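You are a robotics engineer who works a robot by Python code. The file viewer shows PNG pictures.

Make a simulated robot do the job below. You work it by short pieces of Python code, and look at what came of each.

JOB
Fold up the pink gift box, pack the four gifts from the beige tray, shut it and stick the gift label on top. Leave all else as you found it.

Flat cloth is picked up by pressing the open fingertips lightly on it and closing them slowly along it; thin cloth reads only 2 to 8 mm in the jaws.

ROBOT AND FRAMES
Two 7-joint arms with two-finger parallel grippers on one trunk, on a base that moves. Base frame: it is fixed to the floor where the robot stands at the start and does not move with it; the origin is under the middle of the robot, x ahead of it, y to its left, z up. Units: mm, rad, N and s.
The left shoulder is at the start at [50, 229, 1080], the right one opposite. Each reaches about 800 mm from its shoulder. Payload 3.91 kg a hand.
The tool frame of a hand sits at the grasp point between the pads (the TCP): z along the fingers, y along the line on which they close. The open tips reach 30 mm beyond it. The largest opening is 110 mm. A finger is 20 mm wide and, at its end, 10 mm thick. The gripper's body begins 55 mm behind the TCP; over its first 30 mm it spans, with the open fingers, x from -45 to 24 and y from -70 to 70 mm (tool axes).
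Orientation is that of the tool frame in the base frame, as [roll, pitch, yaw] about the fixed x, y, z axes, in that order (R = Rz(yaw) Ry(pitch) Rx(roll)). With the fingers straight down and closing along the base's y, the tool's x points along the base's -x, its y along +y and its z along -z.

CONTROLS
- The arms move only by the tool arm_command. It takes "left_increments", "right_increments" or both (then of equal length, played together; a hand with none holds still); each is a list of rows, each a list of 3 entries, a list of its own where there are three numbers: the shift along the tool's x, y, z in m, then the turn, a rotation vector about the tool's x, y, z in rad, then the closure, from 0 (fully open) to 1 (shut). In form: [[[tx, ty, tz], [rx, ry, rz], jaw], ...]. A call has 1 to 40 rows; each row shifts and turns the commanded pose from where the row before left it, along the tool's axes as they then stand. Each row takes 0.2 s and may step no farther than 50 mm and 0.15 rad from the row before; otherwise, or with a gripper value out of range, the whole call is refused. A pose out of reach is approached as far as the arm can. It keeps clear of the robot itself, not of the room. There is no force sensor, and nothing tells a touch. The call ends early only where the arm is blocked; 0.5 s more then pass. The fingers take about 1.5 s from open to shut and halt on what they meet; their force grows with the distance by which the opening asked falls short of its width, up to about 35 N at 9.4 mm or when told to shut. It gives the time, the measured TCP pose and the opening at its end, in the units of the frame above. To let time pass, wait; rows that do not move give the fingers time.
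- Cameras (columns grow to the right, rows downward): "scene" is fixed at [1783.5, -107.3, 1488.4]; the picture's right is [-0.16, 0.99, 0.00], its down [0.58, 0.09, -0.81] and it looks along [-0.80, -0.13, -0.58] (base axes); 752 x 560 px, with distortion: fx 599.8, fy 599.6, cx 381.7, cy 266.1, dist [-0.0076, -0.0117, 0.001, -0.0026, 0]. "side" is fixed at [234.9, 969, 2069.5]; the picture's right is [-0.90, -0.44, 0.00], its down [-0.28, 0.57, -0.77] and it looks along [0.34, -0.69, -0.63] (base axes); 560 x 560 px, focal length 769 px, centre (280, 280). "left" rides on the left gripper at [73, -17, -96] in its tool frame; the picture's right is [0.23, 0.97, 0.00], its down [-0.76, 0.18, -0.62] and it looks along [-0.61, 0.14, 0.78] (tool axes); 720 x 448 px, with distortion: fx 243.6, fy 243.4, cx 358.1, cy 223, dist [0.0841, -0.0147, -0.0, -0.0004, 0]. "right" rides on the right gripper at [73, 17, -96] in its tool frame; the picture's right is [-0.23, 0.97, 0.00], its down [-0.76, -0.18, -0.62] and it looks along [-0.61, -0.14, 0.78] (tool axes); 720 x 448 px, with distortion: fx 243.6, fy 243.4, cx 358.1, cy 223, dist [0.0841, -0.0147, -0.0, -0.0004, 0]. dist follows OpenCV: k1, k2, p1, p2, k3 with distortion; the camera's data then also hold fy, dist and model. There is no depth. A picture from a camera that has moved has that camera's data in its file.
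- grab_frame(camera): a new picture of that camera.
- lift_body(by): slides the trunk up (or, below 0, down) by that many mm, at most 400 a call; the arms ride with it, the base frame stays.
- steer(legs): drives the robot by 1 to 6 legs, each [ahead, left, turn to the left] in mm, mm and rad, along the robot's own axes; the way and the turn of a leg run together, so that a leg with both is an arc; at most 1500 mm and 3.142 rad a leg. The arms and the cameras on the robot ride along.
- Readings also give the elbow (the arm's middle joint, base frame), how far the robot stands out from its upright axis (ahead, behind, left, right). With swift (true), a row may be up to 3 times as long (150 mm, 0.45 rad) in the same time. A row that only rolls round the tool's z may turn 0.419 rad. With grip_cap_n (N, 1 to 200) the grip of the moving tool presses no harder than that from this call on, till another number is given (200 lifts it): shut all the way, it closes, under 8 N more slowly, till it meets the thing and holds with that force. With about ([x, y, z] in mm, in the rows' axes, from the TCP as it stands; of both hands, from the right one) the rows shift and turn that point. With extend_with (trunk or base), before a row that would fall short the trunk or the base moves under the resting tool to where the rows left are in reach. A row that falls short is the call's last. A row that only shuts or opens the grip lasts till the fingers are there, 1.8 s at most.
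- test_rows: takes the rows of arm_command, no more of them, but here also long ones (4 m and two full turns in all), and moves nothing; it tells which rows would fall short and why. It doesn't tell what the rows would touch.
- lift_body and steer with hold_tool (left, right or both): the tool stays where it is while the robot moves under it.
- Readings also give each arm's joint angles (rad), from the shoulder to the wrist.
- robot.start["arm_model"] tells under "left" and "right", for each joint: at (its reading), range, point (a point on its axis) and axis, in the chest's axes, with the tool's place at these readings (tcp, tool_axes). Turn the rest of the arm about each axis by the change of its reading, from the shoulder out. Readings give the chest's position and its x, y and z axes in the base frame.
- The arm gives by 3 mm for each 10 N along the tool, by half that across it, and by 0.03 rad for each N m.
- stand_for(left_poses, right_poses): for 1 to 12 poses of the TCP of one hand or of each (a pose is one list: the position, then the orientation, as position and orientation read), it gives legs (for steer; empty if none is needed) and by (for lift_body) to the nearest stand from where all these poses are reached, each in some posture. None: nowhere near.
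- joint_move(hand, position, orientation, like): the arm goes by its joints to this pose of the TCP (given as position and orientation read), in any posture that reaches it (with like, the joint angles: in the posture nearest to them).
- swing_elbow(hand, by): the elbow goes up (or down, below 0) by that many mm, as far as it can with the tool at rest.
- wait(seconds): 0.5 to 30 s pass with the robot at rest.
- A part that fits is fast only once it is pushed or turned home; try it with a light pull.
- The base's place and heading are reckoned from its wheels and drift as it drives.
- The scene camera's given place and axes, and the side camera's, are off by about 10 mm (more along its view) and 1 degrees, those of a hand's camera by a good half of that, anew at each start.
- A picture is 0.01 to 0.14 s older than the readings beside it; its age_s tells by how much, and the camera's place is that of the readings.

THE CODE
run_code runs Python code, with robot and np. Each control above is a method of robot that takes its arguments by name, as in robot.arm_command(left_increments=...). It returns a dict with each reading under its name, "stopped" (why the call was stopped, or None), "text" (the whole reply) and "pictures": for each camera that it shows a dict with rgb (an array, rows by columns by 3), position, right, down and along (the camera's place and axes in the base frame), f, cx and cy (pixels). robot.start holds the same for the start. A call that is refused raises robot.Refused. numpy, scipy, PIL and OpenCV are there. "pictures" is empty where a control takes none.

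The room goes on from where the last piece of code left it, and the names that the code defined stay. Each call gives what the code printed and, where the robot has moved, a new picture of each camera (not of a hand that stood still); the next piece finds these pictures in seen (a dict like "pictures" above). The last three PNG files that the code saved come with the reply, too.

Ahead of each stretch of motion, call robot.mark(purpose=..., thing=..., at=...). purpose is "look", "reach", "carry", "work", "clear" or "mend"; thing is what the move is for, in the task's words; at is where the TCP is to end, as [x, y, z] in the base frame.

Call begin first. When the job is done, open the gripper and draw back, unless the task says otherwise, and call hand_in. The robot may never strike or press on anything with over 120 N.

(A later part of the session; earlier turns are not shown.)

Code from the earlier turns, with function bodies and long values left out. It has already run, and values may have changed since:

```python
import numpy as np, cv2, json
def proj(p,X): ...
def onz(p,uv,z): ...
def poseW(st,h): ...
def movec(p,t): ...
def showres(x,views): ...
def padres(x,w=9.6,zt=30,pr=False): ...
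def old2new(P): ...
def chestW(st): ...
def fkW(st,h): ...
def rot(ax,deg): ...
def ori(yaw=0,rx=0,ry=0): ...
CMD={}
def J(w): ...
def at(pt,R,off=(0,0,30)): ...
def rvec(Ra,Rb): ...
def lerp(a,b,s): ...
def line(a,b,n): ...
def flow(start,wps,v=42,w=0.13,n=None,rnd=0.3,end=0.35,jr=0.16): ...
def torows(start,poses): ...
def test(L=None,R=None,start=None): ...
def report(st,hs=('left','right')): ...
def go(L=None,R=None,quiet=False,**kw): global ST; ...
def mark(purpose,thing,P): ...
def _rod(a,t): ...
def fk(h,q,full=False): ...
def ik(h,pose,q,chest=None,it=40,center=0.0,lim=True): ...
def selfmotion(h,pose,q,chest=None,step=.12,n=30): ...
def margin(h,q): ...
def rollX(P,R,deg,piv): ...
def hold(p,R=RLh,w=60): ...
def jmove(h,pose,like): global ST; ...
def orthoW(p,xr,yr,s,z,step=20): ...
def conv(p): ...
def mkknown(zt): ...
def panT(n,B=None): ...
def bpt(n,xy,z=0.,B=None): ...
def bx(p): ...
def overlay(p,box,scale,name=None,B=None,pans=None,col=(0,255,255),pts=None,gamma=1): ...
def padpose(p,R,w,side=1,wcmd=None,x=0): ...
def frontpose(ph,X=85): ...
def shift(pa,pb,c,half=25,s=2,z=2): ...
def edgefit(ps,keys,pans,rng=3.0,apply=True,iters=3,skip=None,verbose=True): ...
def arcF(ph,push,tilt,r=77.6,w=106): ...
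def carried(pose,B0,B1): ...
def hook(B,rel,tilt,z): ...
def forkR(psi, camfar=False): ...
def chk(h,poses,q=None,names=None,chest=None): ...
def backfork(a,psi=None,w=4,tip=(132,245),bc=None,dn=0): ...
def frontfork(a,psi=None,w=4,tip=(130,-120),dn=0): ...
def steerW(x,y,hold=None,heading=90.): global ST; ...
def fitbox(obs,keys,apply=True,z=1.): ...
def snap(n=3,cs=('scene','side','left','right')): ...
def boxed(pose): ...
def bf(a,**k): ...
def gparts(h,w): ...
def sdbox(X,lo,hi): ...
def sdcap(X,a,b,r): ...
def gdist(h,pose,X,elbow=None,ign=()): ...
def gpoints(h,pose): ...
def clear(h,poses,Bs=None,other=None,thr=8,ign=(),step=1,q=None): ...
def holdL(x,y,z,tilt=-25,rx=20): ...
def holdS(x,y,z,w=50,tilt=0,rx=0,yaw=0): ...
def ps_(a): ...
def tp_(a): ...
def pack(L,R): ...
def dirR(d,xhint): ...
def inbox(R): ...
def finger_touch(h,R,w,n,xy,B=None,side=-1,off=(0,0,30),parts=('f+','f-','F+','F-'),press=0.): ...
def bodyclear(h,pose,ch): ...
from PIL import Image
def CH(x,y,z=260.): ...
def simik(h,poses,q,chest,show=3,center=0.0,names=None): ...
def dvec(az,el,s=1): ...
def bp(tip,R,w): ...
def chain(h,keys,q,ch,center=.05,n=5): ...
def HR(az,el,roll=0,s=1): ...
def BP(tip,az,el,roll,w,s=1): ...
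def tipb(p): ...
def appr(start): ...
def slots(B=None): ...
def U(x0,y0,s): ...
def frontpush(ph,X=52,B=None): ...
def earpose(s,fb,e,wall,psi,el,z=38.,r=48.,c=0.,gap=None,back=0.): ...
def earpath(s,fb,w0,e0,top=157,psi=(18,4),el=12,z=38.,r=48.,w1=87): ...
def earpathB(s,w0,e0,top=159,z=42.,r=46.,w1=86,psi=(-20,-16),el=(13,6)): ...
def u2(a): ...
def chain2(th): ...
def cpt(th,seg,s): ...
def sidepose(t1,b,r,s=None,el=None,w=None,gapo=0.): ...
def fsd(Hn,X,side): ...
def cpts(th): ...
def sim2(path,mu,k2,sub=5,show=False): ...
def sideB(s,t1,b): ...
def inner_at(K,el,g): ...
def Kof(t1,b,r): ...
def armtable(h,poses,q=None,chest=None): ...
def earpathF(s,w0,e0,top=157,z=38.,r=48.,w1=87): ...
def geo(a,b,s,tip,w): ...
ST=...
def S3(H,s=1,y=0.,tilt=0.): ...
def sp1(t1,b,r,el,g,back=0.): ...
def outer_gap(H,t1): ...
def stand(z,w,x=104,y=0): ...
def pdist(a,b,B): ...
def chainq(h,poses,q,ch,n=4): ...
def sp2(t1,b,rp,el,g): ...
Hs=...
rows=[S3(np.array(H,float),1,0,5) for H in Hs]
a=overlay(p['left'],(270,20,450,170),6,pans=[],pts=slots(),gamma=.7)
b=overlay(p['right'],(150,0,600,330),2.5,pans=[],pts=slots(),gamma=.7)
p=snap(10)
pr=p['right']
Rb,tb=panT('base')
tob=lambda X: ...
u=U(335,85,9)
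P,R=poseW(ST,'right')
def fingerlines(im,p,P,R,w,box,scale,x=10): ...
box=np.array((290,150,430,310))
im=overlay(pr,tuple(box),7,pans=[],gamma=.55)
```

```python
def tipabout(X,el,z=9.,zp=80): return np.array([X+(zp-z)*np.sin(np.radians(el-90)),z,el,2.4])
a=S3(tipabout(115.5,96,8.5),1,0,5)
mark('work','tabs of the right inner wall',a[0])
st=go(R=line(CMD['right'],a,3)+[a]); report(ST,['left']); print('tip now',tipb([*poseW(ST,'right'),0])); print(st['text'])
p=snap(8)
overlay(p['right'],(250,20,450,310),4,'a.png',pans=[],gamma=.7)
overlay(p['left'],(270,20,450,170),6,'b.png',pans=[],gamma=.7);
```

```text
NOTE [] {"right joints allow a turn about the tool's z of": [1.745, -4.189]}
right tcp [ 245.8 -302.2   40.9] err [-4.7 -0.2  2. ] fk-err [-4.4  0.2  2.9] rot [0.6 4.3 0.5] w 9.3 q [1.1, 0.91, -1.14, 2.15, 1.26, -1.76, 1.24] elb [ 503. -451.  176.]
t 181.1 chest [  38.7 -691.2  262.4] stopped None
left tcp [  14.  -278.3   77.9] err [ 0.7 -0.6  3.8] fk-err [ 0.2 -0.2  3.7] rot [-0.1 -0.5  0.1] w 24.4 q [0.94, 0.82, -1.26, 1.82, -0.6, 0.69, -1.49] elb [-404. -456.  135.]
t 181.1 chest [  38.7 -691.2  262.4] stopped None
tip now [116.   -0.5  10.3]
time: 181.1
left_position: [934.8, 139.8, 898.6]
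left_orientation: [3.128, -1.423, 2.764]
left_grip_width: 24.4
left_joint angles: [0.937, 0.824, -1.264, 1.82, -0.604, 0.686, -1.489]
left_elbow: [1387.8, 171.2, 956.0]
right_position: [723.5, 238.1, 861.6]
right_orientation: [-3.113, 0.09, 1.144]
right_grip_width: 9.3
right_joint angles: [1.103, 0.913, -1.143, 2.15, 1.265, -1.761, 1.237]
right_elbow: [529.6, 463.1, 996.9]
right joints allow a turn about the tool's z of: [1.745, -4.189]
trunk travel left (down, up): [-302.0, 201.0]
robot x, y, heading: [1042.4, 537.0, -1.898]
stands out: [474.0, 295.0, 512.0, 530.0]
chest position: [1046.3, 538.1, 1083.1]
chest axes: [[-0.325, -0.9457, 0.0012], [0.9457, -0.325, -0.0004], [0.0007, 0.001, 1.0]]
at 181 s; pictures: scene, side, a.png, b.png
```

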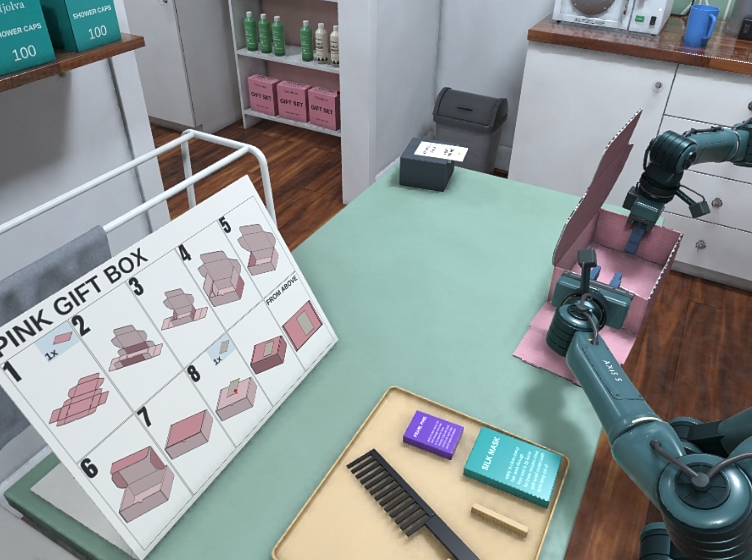

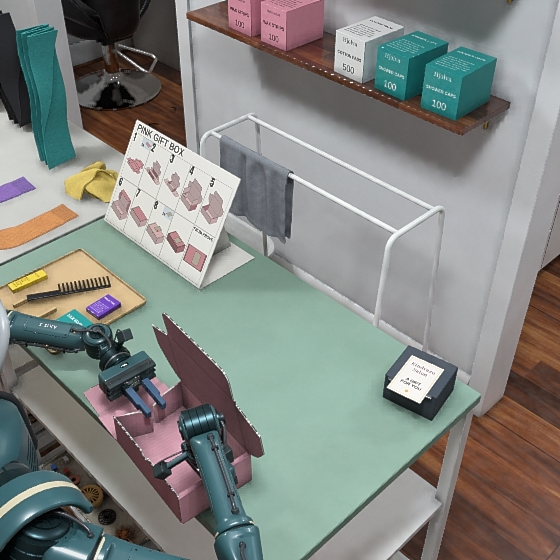

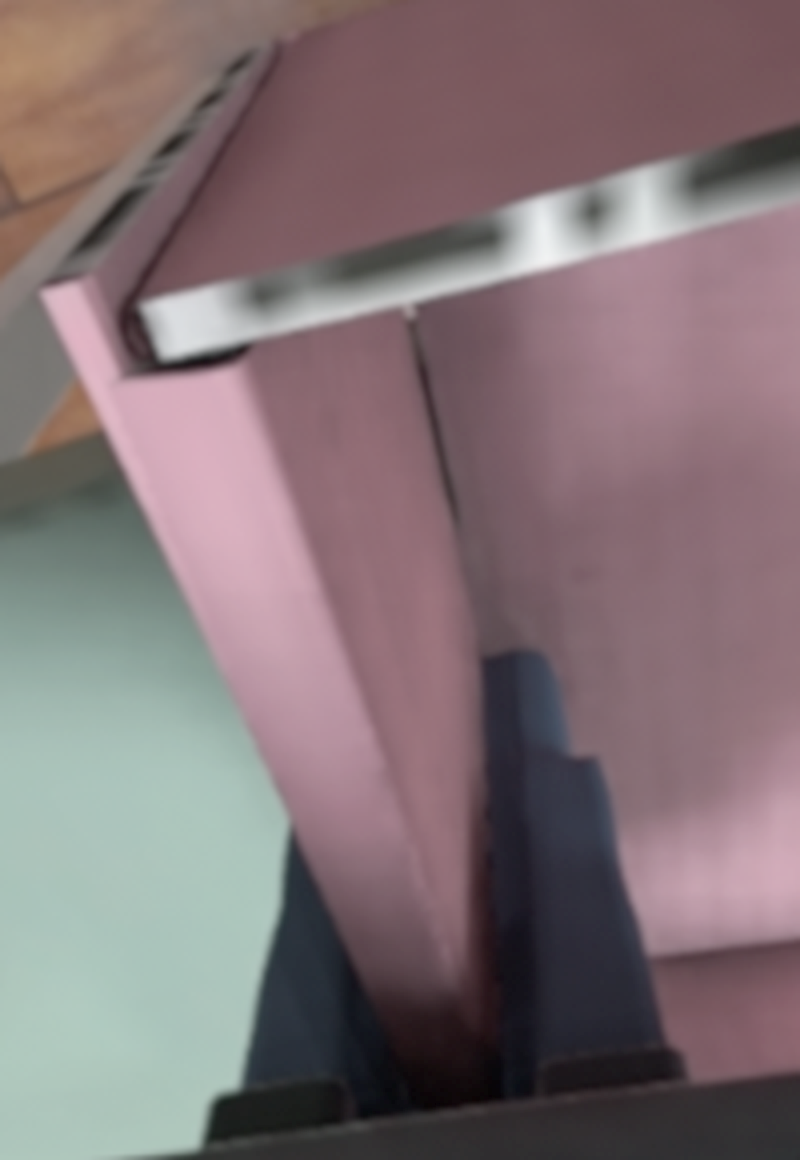

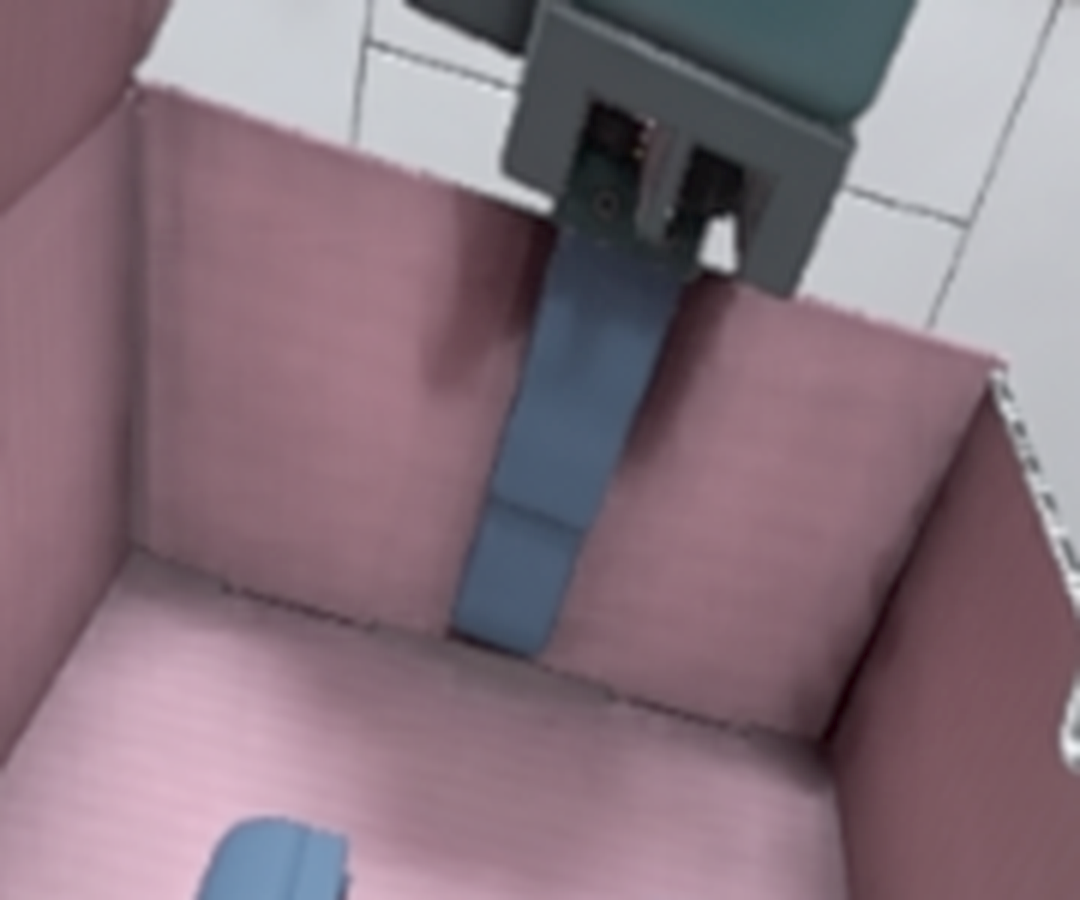

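```python
Hs=[[122,8.5,94,15],[122,6.5,93,17],[122,4,93,17],[122,3.5,93,17]]
rows=[S3(np.array(H,float),1,0,5) for H in Hs]
mark('work','tabs of the right inner wall',rows[-1][0])
st=go(R=rows); report(ST,['left']); print('tip now',tipb([*poseW(ST,'right'),0])); print(st['text'])
p=snap(8)
overlay(p['right'],(250,20,450,310),4,'a.png',pans=[],gamma=.7)
overlay(p['left'],(270,20,450,170),6,'b.png',pans=[],gamma=.7);
```

```text
NOTE [] {"right joints allow a turn about the tool's z of": [1.745, -4.189]}
right tcp [ 249.8 -301.4   34.9] err [-1.4  0.6  0.9] fk-err [-2.4 -0.4 -0.4] rot [0.4 0.3 0.1] w 15.0 q [1.09, 0.92, -1.16, 2.15, 1.24, -1.76, 1.23] elb [ 502. -453.  176.]
t 182.3 chest [  38.7 -690.9  262.4] stopped None
left tcp [  14.  -278.    77.9] err [ 0.6 -0.3  3.8] fk-err [ 0.2 -0.4  3.5] rot [-0.1 -0.5  0.1] w 24.0 q [0.94, 0.82, -1.26, 1.82, -0.6, 0.69, -1.49] elb [-404. -456.  135.]
t 182.3 chest [  38.7 -690.9  262.4] stopped None
tip now [120.4   0.7   4.4]
time: 182.3
left_position: [934.7, 139.5, 898.6]
left_orientation: [3.129, -1.423, 2.763]
left_grip_width: 24.0
left_joint angles: [0.937, 0.824, -1.264, 1.82, -0.604, 0.688, -1.489]
left_elbow: [1387.8, 171.2, 956.0]
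right_position: [719.5, 238.7, 855.6]
right_orientation: [-3.095, 0.093, 1.144]
right_grip_width: 15.0
right_joint angles: [1.089, 0.916, -1.157, 2.152, 1.237, -1.756, 1.234]
right_elbow: [530.2, 464.4, 996.7]
right joints allow a turn about the tool's z of: [1.745, -4.189]
trunk travel left (down, up): [-302.0, 201.0]
robot x, y, heading: [1042.3, 537.0, -1.898]
stands out: [474.0, 295.0, 512.0, 530.0]
chest position: [1046.2, 537.8, 1083.1]
chest axes: [[-0.325, -0.9457, 0.0008], [0.9457, -0.325, -0.0004], [0.0007, 0.0006, 1.0]]
at 182 s; pictures: scene, right, side, a.png, b.png
```

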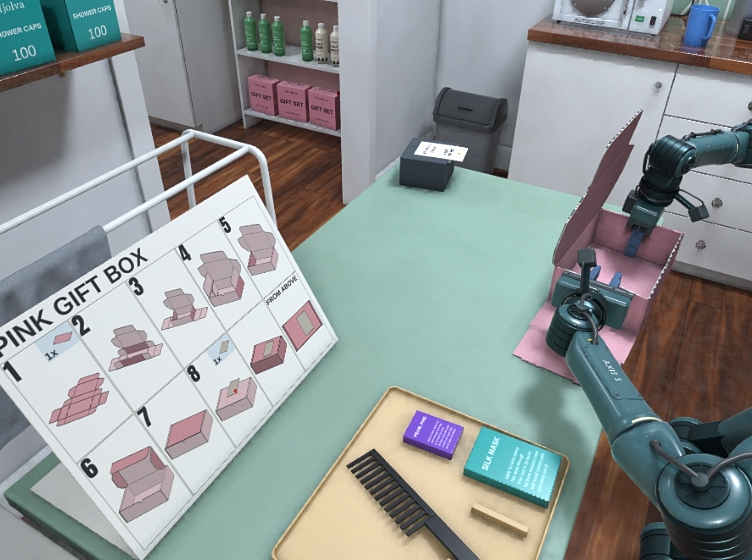

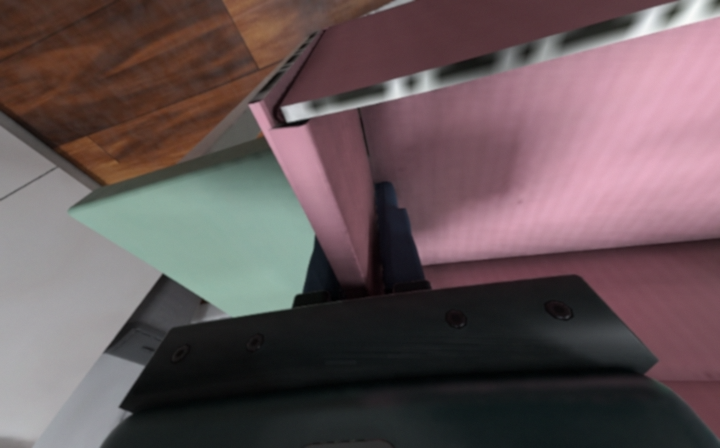

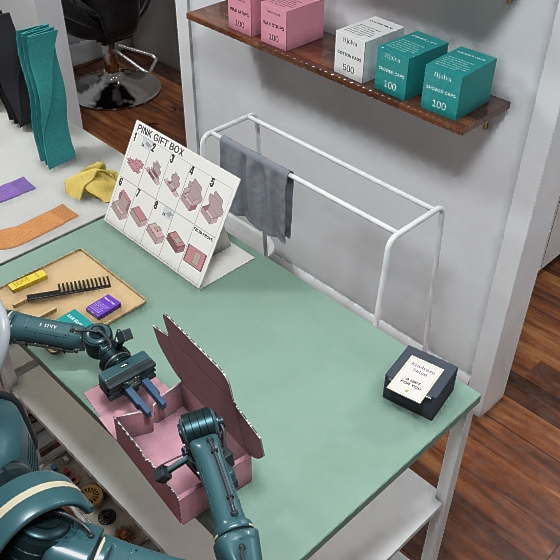

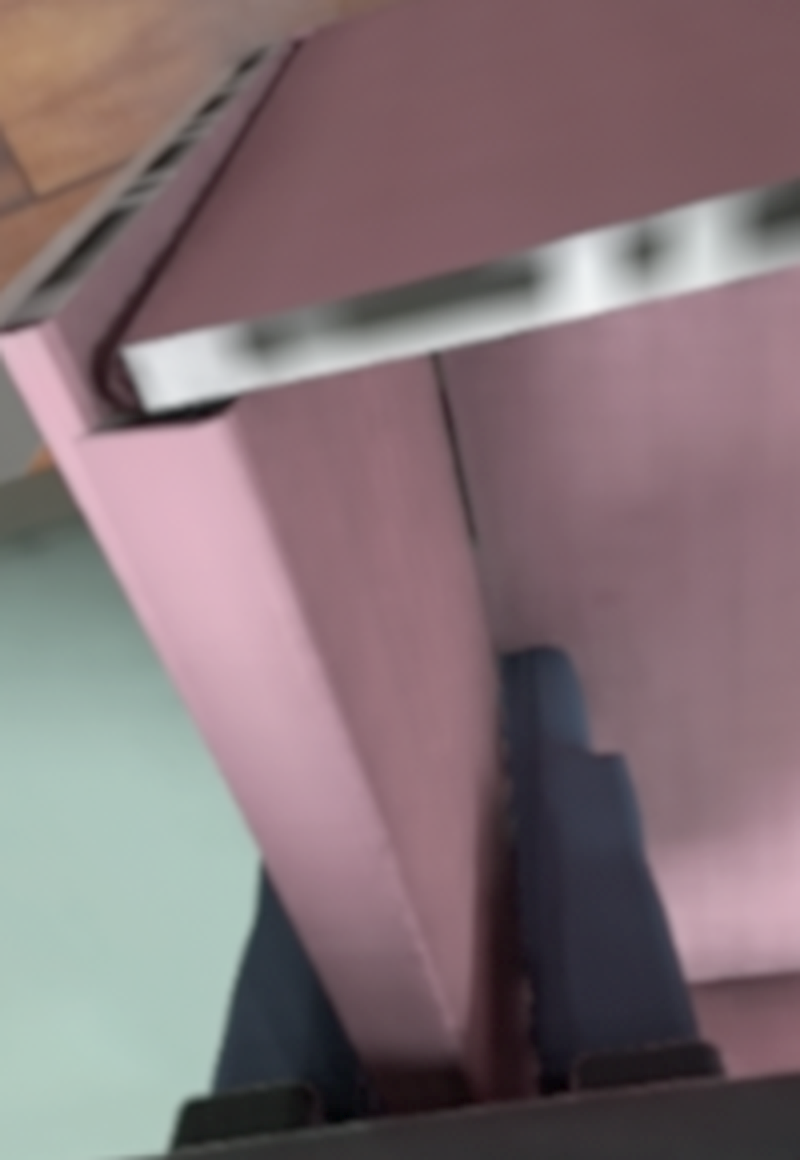

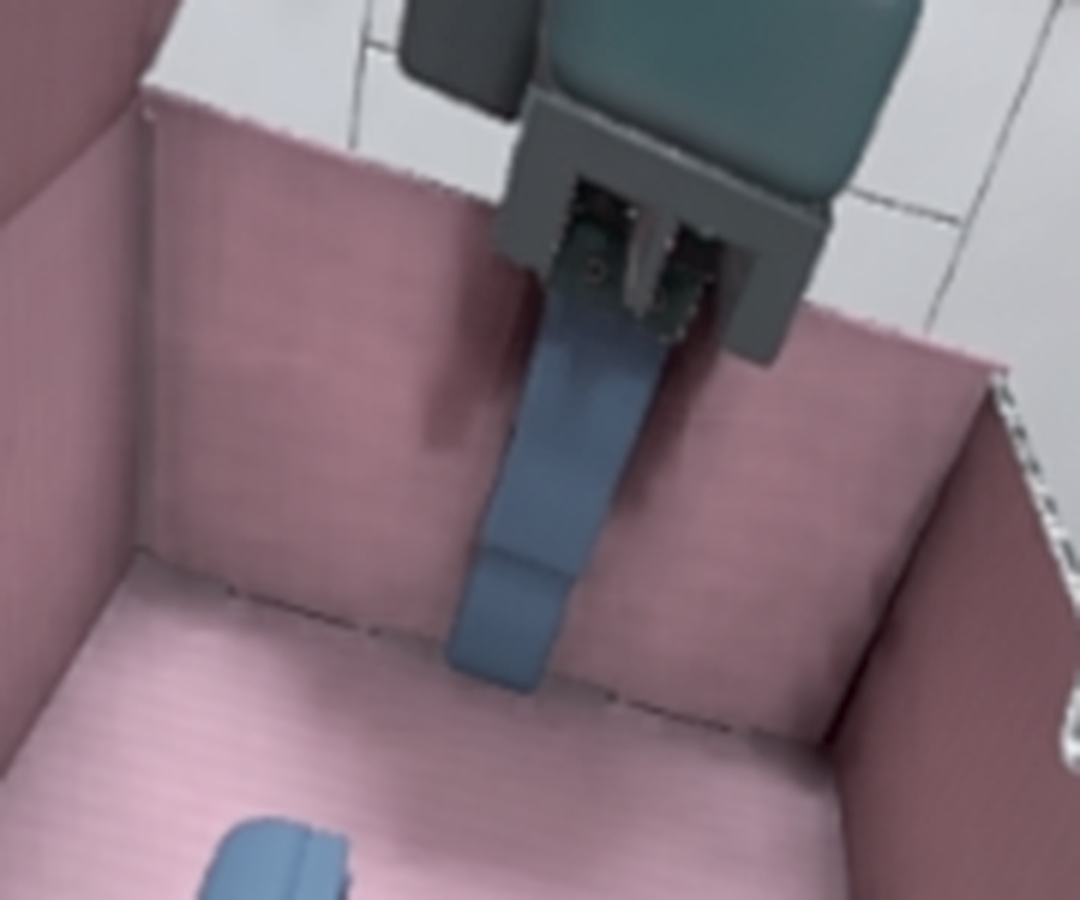

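```python
p=snap(16)
overlay(p['left'],(285,100,415,155),10,'a.png',pans=[],gamma=.8)
overlay(p['right'],(235,50,385,190),7,'b.png',pans=[],gamma=.7)
overlay(p['left'],(280,20,320,60),20,'c.png',pans=[],gamma=.7)
print(robot.start['text'][:3000])
```

```text
time: 0.0
left_position: [523.2, 122.2, 1048.2]
left_orientation: [-3.141, -0.001, 3.141]
left_grip_width: 110.1
left_joint angles: [1.752, 0.414, -1.342, 1.302, -1.484, 1.904, -2.22]
left_elbow: [336.0, 335.1, 1136.3]
right_position: [365.7, -248.2, 1080.2]
right_orientation: [-3.141, -0.002, -3.141]
right_grip_width: 109.9
right_joint angles: [-0.309, 2.358, 0.639, 1.976, -0.812, 1.449, -2.405]
right_elbow: [135.9, -435.3, 1290.4]
trunk travel left (down, up): [-300.0, 203.0]
robot x, y, heading: [4.1, -3.0, -0.002]
stands out: [571.0, 295.0, 405.0, 514.0]
chest position: [-0.4, -0.5, 1079.9]
chest axes: [[1.0, 0.0, 0.0], [0.0, 1.0, 0.0], [0.0, 0.0, 1.0]]
at 182 s; pictures: a.png, b.png, c.png
```

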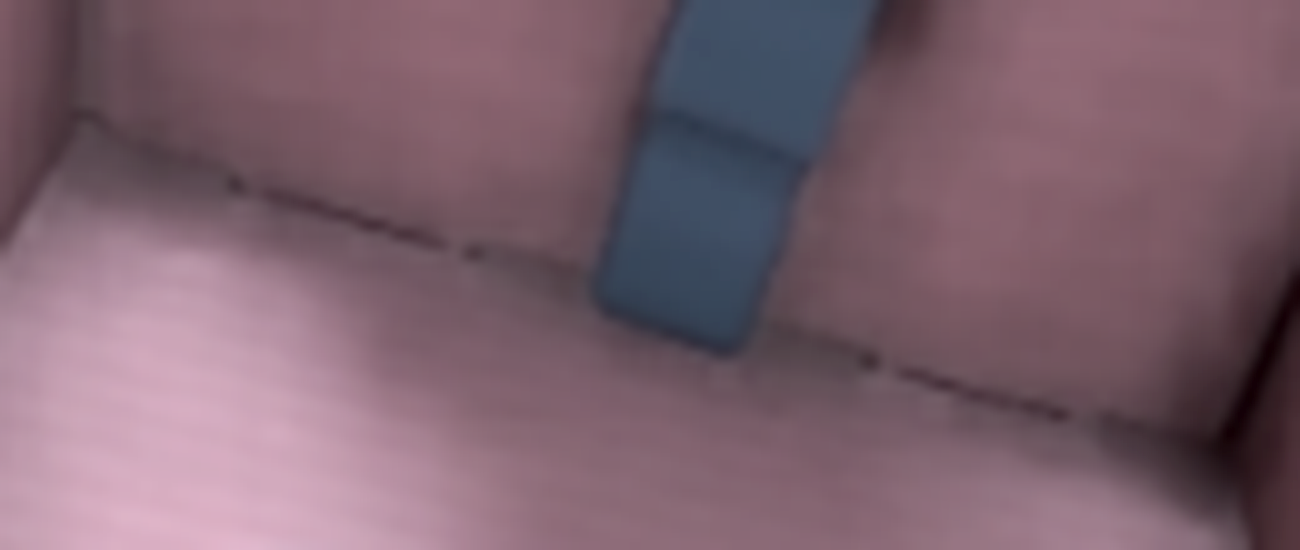

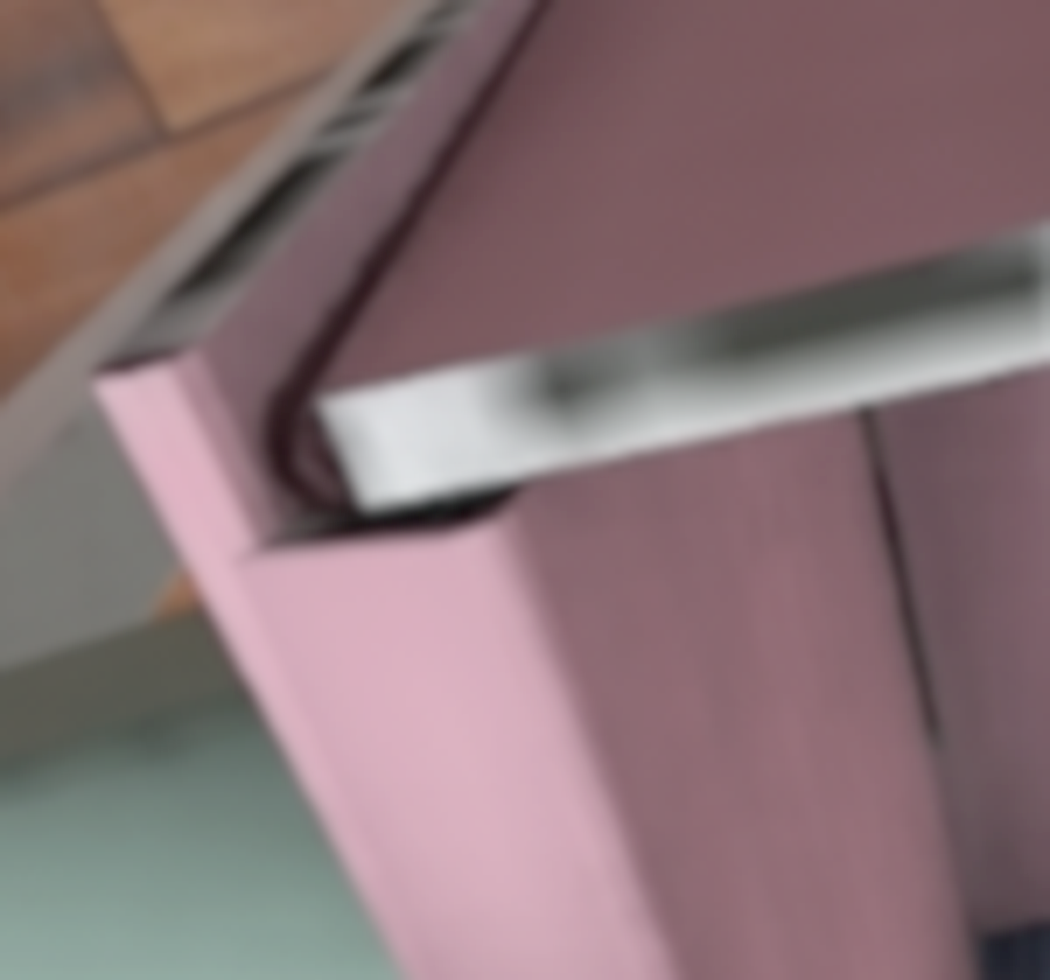

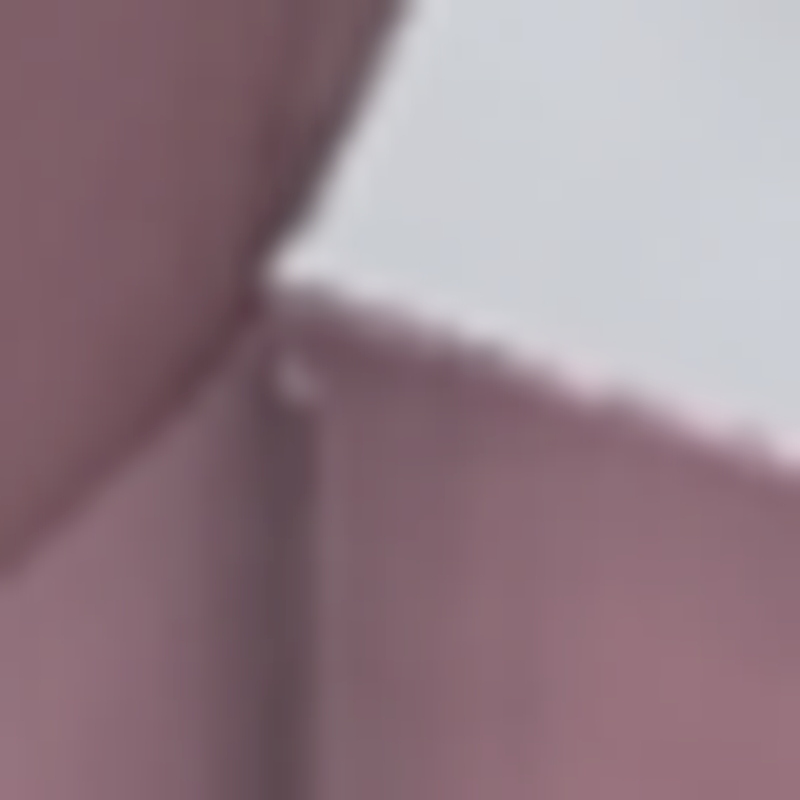

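```python
Hs=[[117,9,91,19],[116.5,35,90,20],[116.5,70,90,20],[116,90,90,19],[115,91,90,4],[114.5,86,90,2.4]]
rows=[S3(np.array(H,float),1,0,5) for H in Hs]
clear('right',rows,[sideB(1,90,180)]*len(rows),other=[CMD['left']],thr=6)
mark('work','top of the right wall',S3(np.array([114.5,73,90,2.4]),1,0,5)[0])
st=go(R=rows); report(ST,['left']); print('tip now',tipb([*poseW(ST,'right'),0]))
p=snap(12)
overlay(p['left'],(285,100,415,155),10,'a.png',pans=[],gamma=.8)
overlay(p['left'],(270,20,450,170),6,'b.png',pans=[],gamma=.7);
overlay(p['right'],(250,60,450,310),4,'c.png',pans=[],gamma=.7);
```

```text
right clearance: 0: oR/F-:2 sR/F-:2 eFR/F-:3 eBR/F-:4; 1: oR/F-:3 sR/F-:3 eFR/f-:4 eBR/f-:5; 2: oR/f-:3 sR/f-:3 eFR/f-:6; 5: oR/f-:5 | q [1.24, 0.9, -1.03, 2.15, 1.46, -1.89, 1.26] [ 499. -441.  206.]
NOTE [] {"right joints allow a turn about the tool's z of": [1.745, -4.189]}
right tcp [ 245.7 -303.1  115.7] err [ 0.5 -1.6 -0.9] fk-err [ 0.4 -1.3 -0.3] rot [-0.3 -0.1 -0.1] w 0.0 q [1.35, 0.93, -1.16, 2.15, 1.5, -1.81, 1.27] elb [ 505. -441.  224.]
t 184.0 chest [  39.1 -691.   263.2] stopped None
left tcp [  14.2 -278.    77.9] err [ 0.9 -0.3  3.8] fk-err [ 0.4 -0.4  4.3] rot [-0.2 -0.5  0. ] w 24.3 q [0.94, 0.82, -1.26, 1.82, -0.6, 0.69, -1.49] elb [-404. -456.  135.]
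t 184.0 chest [  39.1 -691.   263.2] stopped None
tip now [115.2  -1.6  85.1]
at 184 s; pictures: scene, right, side, a.png, b.png, c.png
```

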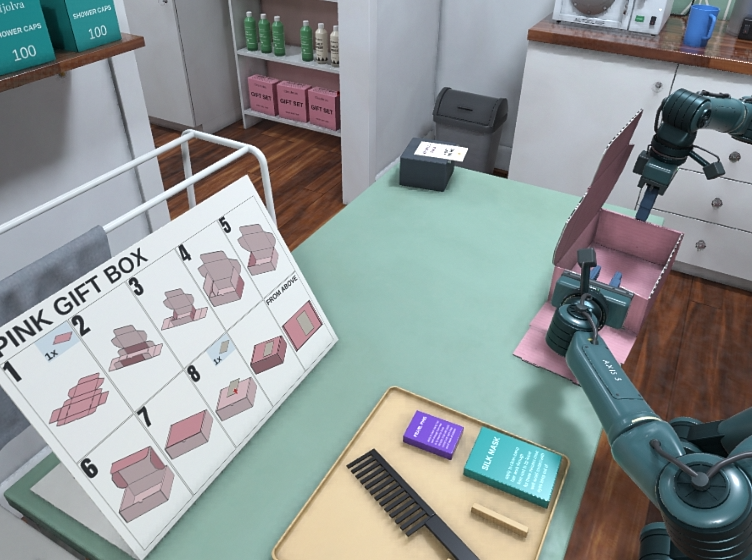

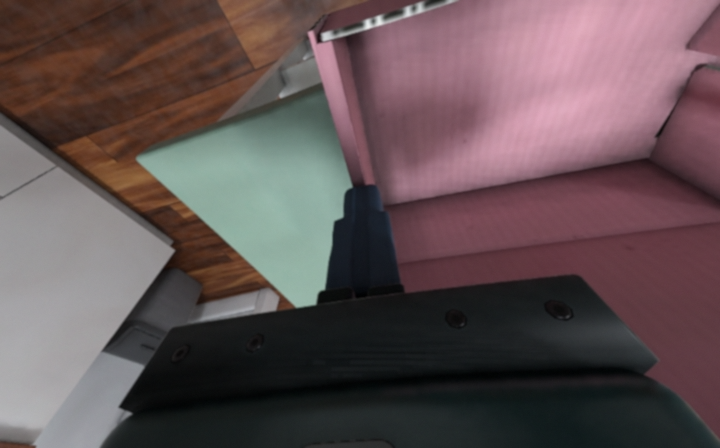

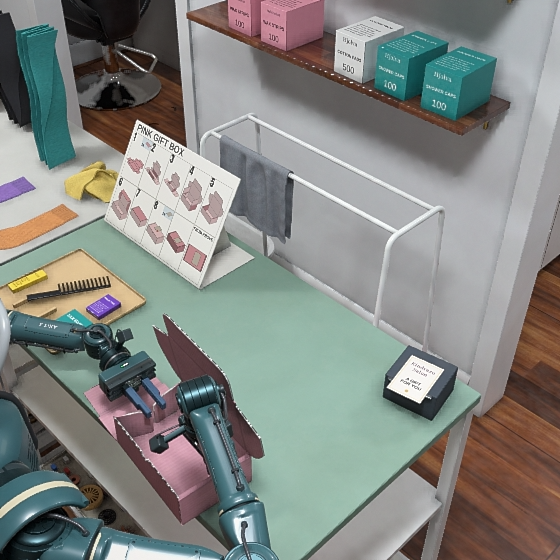

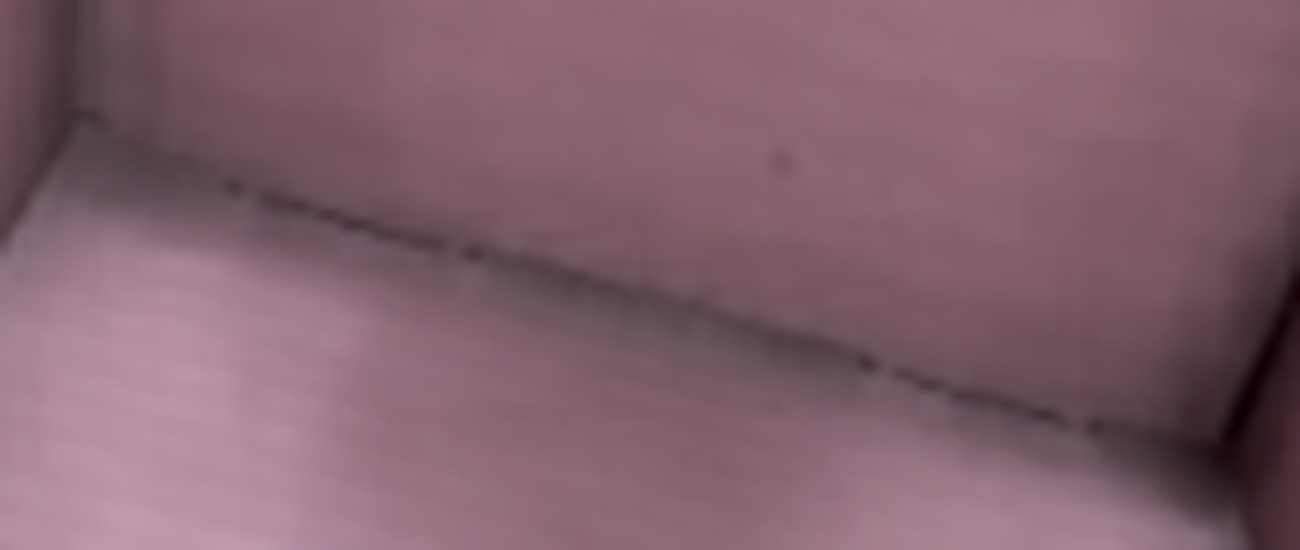

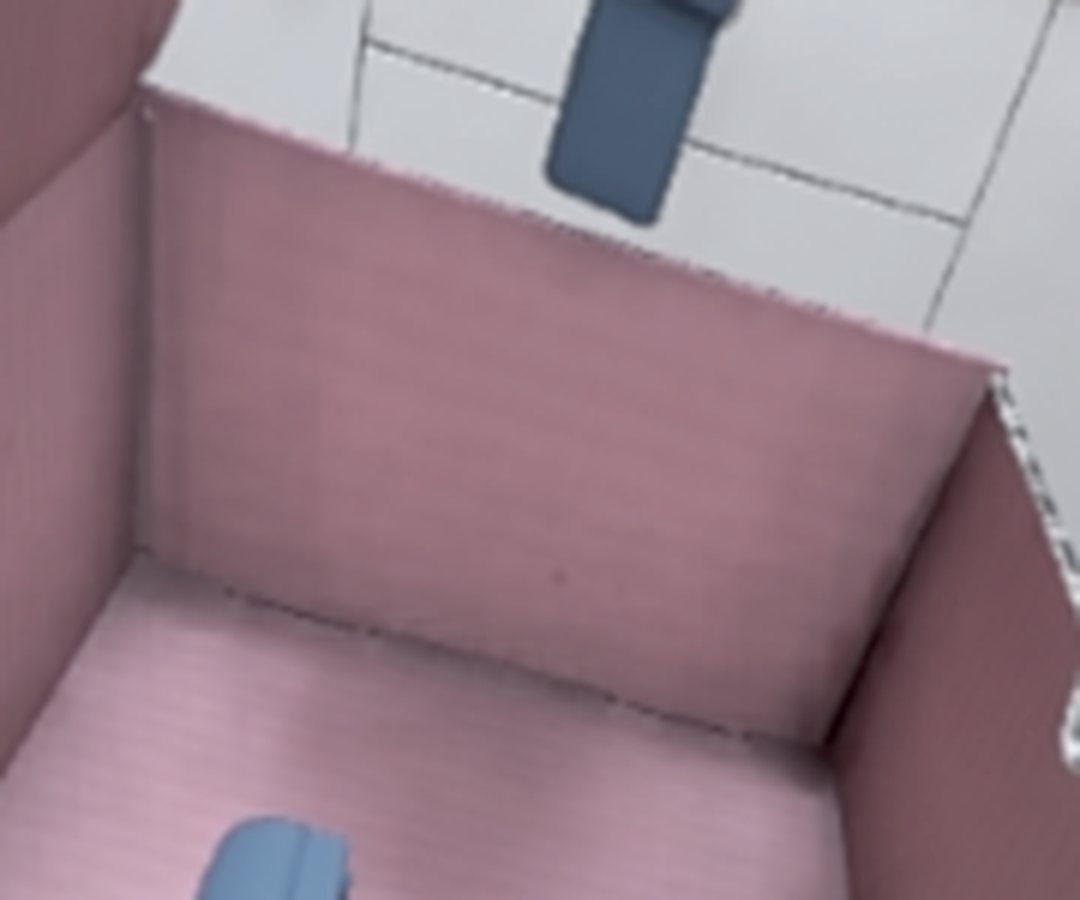

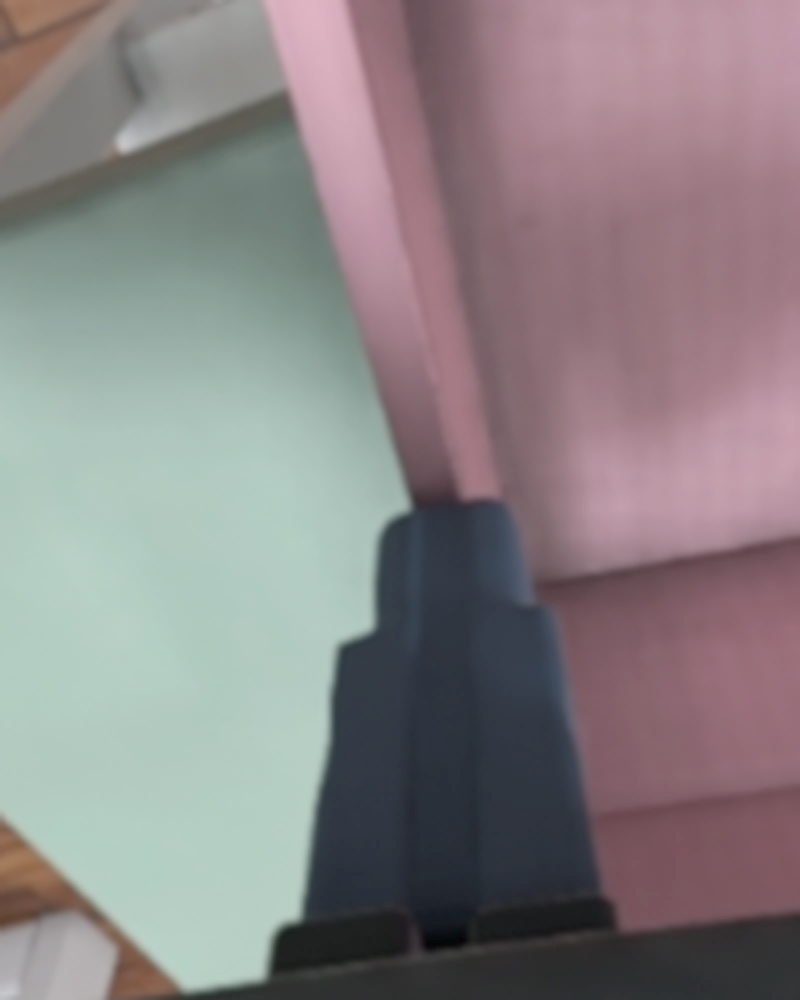

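```python
rows=[S3(np.array([114.5,z,90,2.4]),1,0,5) for z in (80,75,71,71)]
st=go(R=rows); report(ST,['left']); print('tip now',tipb([*poseW(ST,'right'),0])); print(st['text'])
p0=p
p=snap(12)
overlay(p['left'],(285,100,415,155),10,'a.png',pans=[],gamma=.8)
overlay(p['left'],(270,20,450,170),6,'b.png',pans=[],gamma=.7);
overlay(p['right'],(280,0,420,200),5,'c.png',pans=[],gamma=.7);
```

```text
NOTE [] {"right joints allow a turn about the tool's z of": [1.745, -4.189]}
right tcp [ 244.3 -302.7  111.8] err [-0.9 -1.2 10.2] fk-err [-0.8 -1.6  9.6] rot [0.1 0.1 0. ] w 0.0 q [1.33, 0.93, -1.16, 2.15, 1.48, -1.8, 1.27] elb [ 505. -445.  224.]
t 184.9 chest [  38.4 -692.6  263.3] stopped None
left tcp [  13.9 -278.1   77.9] err [ 0.6 -0.4  3.8] fk-err [ 0.5 -1.4  5. ] rot [-0.  -0.5  0.2] w 24.3 q [0.94, 0.82, -1.26, 1.82, -0.6, 0.69, -1.49] elb [-404. -456.  135.]
t 184.9 chest [  38.4 -692.6  263.3] stopped None
tip now [113.6  -1.2  81.2]
time: 184.9
left_position: [934.8, 139.6, 898.6]
left_orientation: [-3.139, -1.423, 2.749]
left_grip_width: 24.3
left_joint angles: [0.935, 0.822, -1.262, 1.819, -0.604, 0.686, -1.491]
left_elbow: [1387.8, 171.2, 956.0]
right_position: [725.1, 238.1, 932.5]
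right_orientation: [3.139, 0.089, 1.143]
right_grip_width: 0.0
right_joint angles: [1.33, 0.934, -1.162, 2.152, 1.482, -1.799, 1.267]
right_elbow: [525.2, 457.4, 1044.3]
right joints allow a turn about the tool's z of: [1.745, -4.189]
trunk travel left (down, up): [-302.0, 201.0]
robot x, y, heading: [1042.4, 537.0, -1.898]
stands out: [474.0, 295.0, 512.0, 533.0]
chest position: [1047.1, 539.3, 1084.0]
chest axes: [[-0.325, -0.9457, 0.0022], [0.9457, -0.325, -0.0007], [0.0014, 0.0018, 1.0]]
at 185 s; pictures: scene, right, side, a.png, b.png, c.png
```

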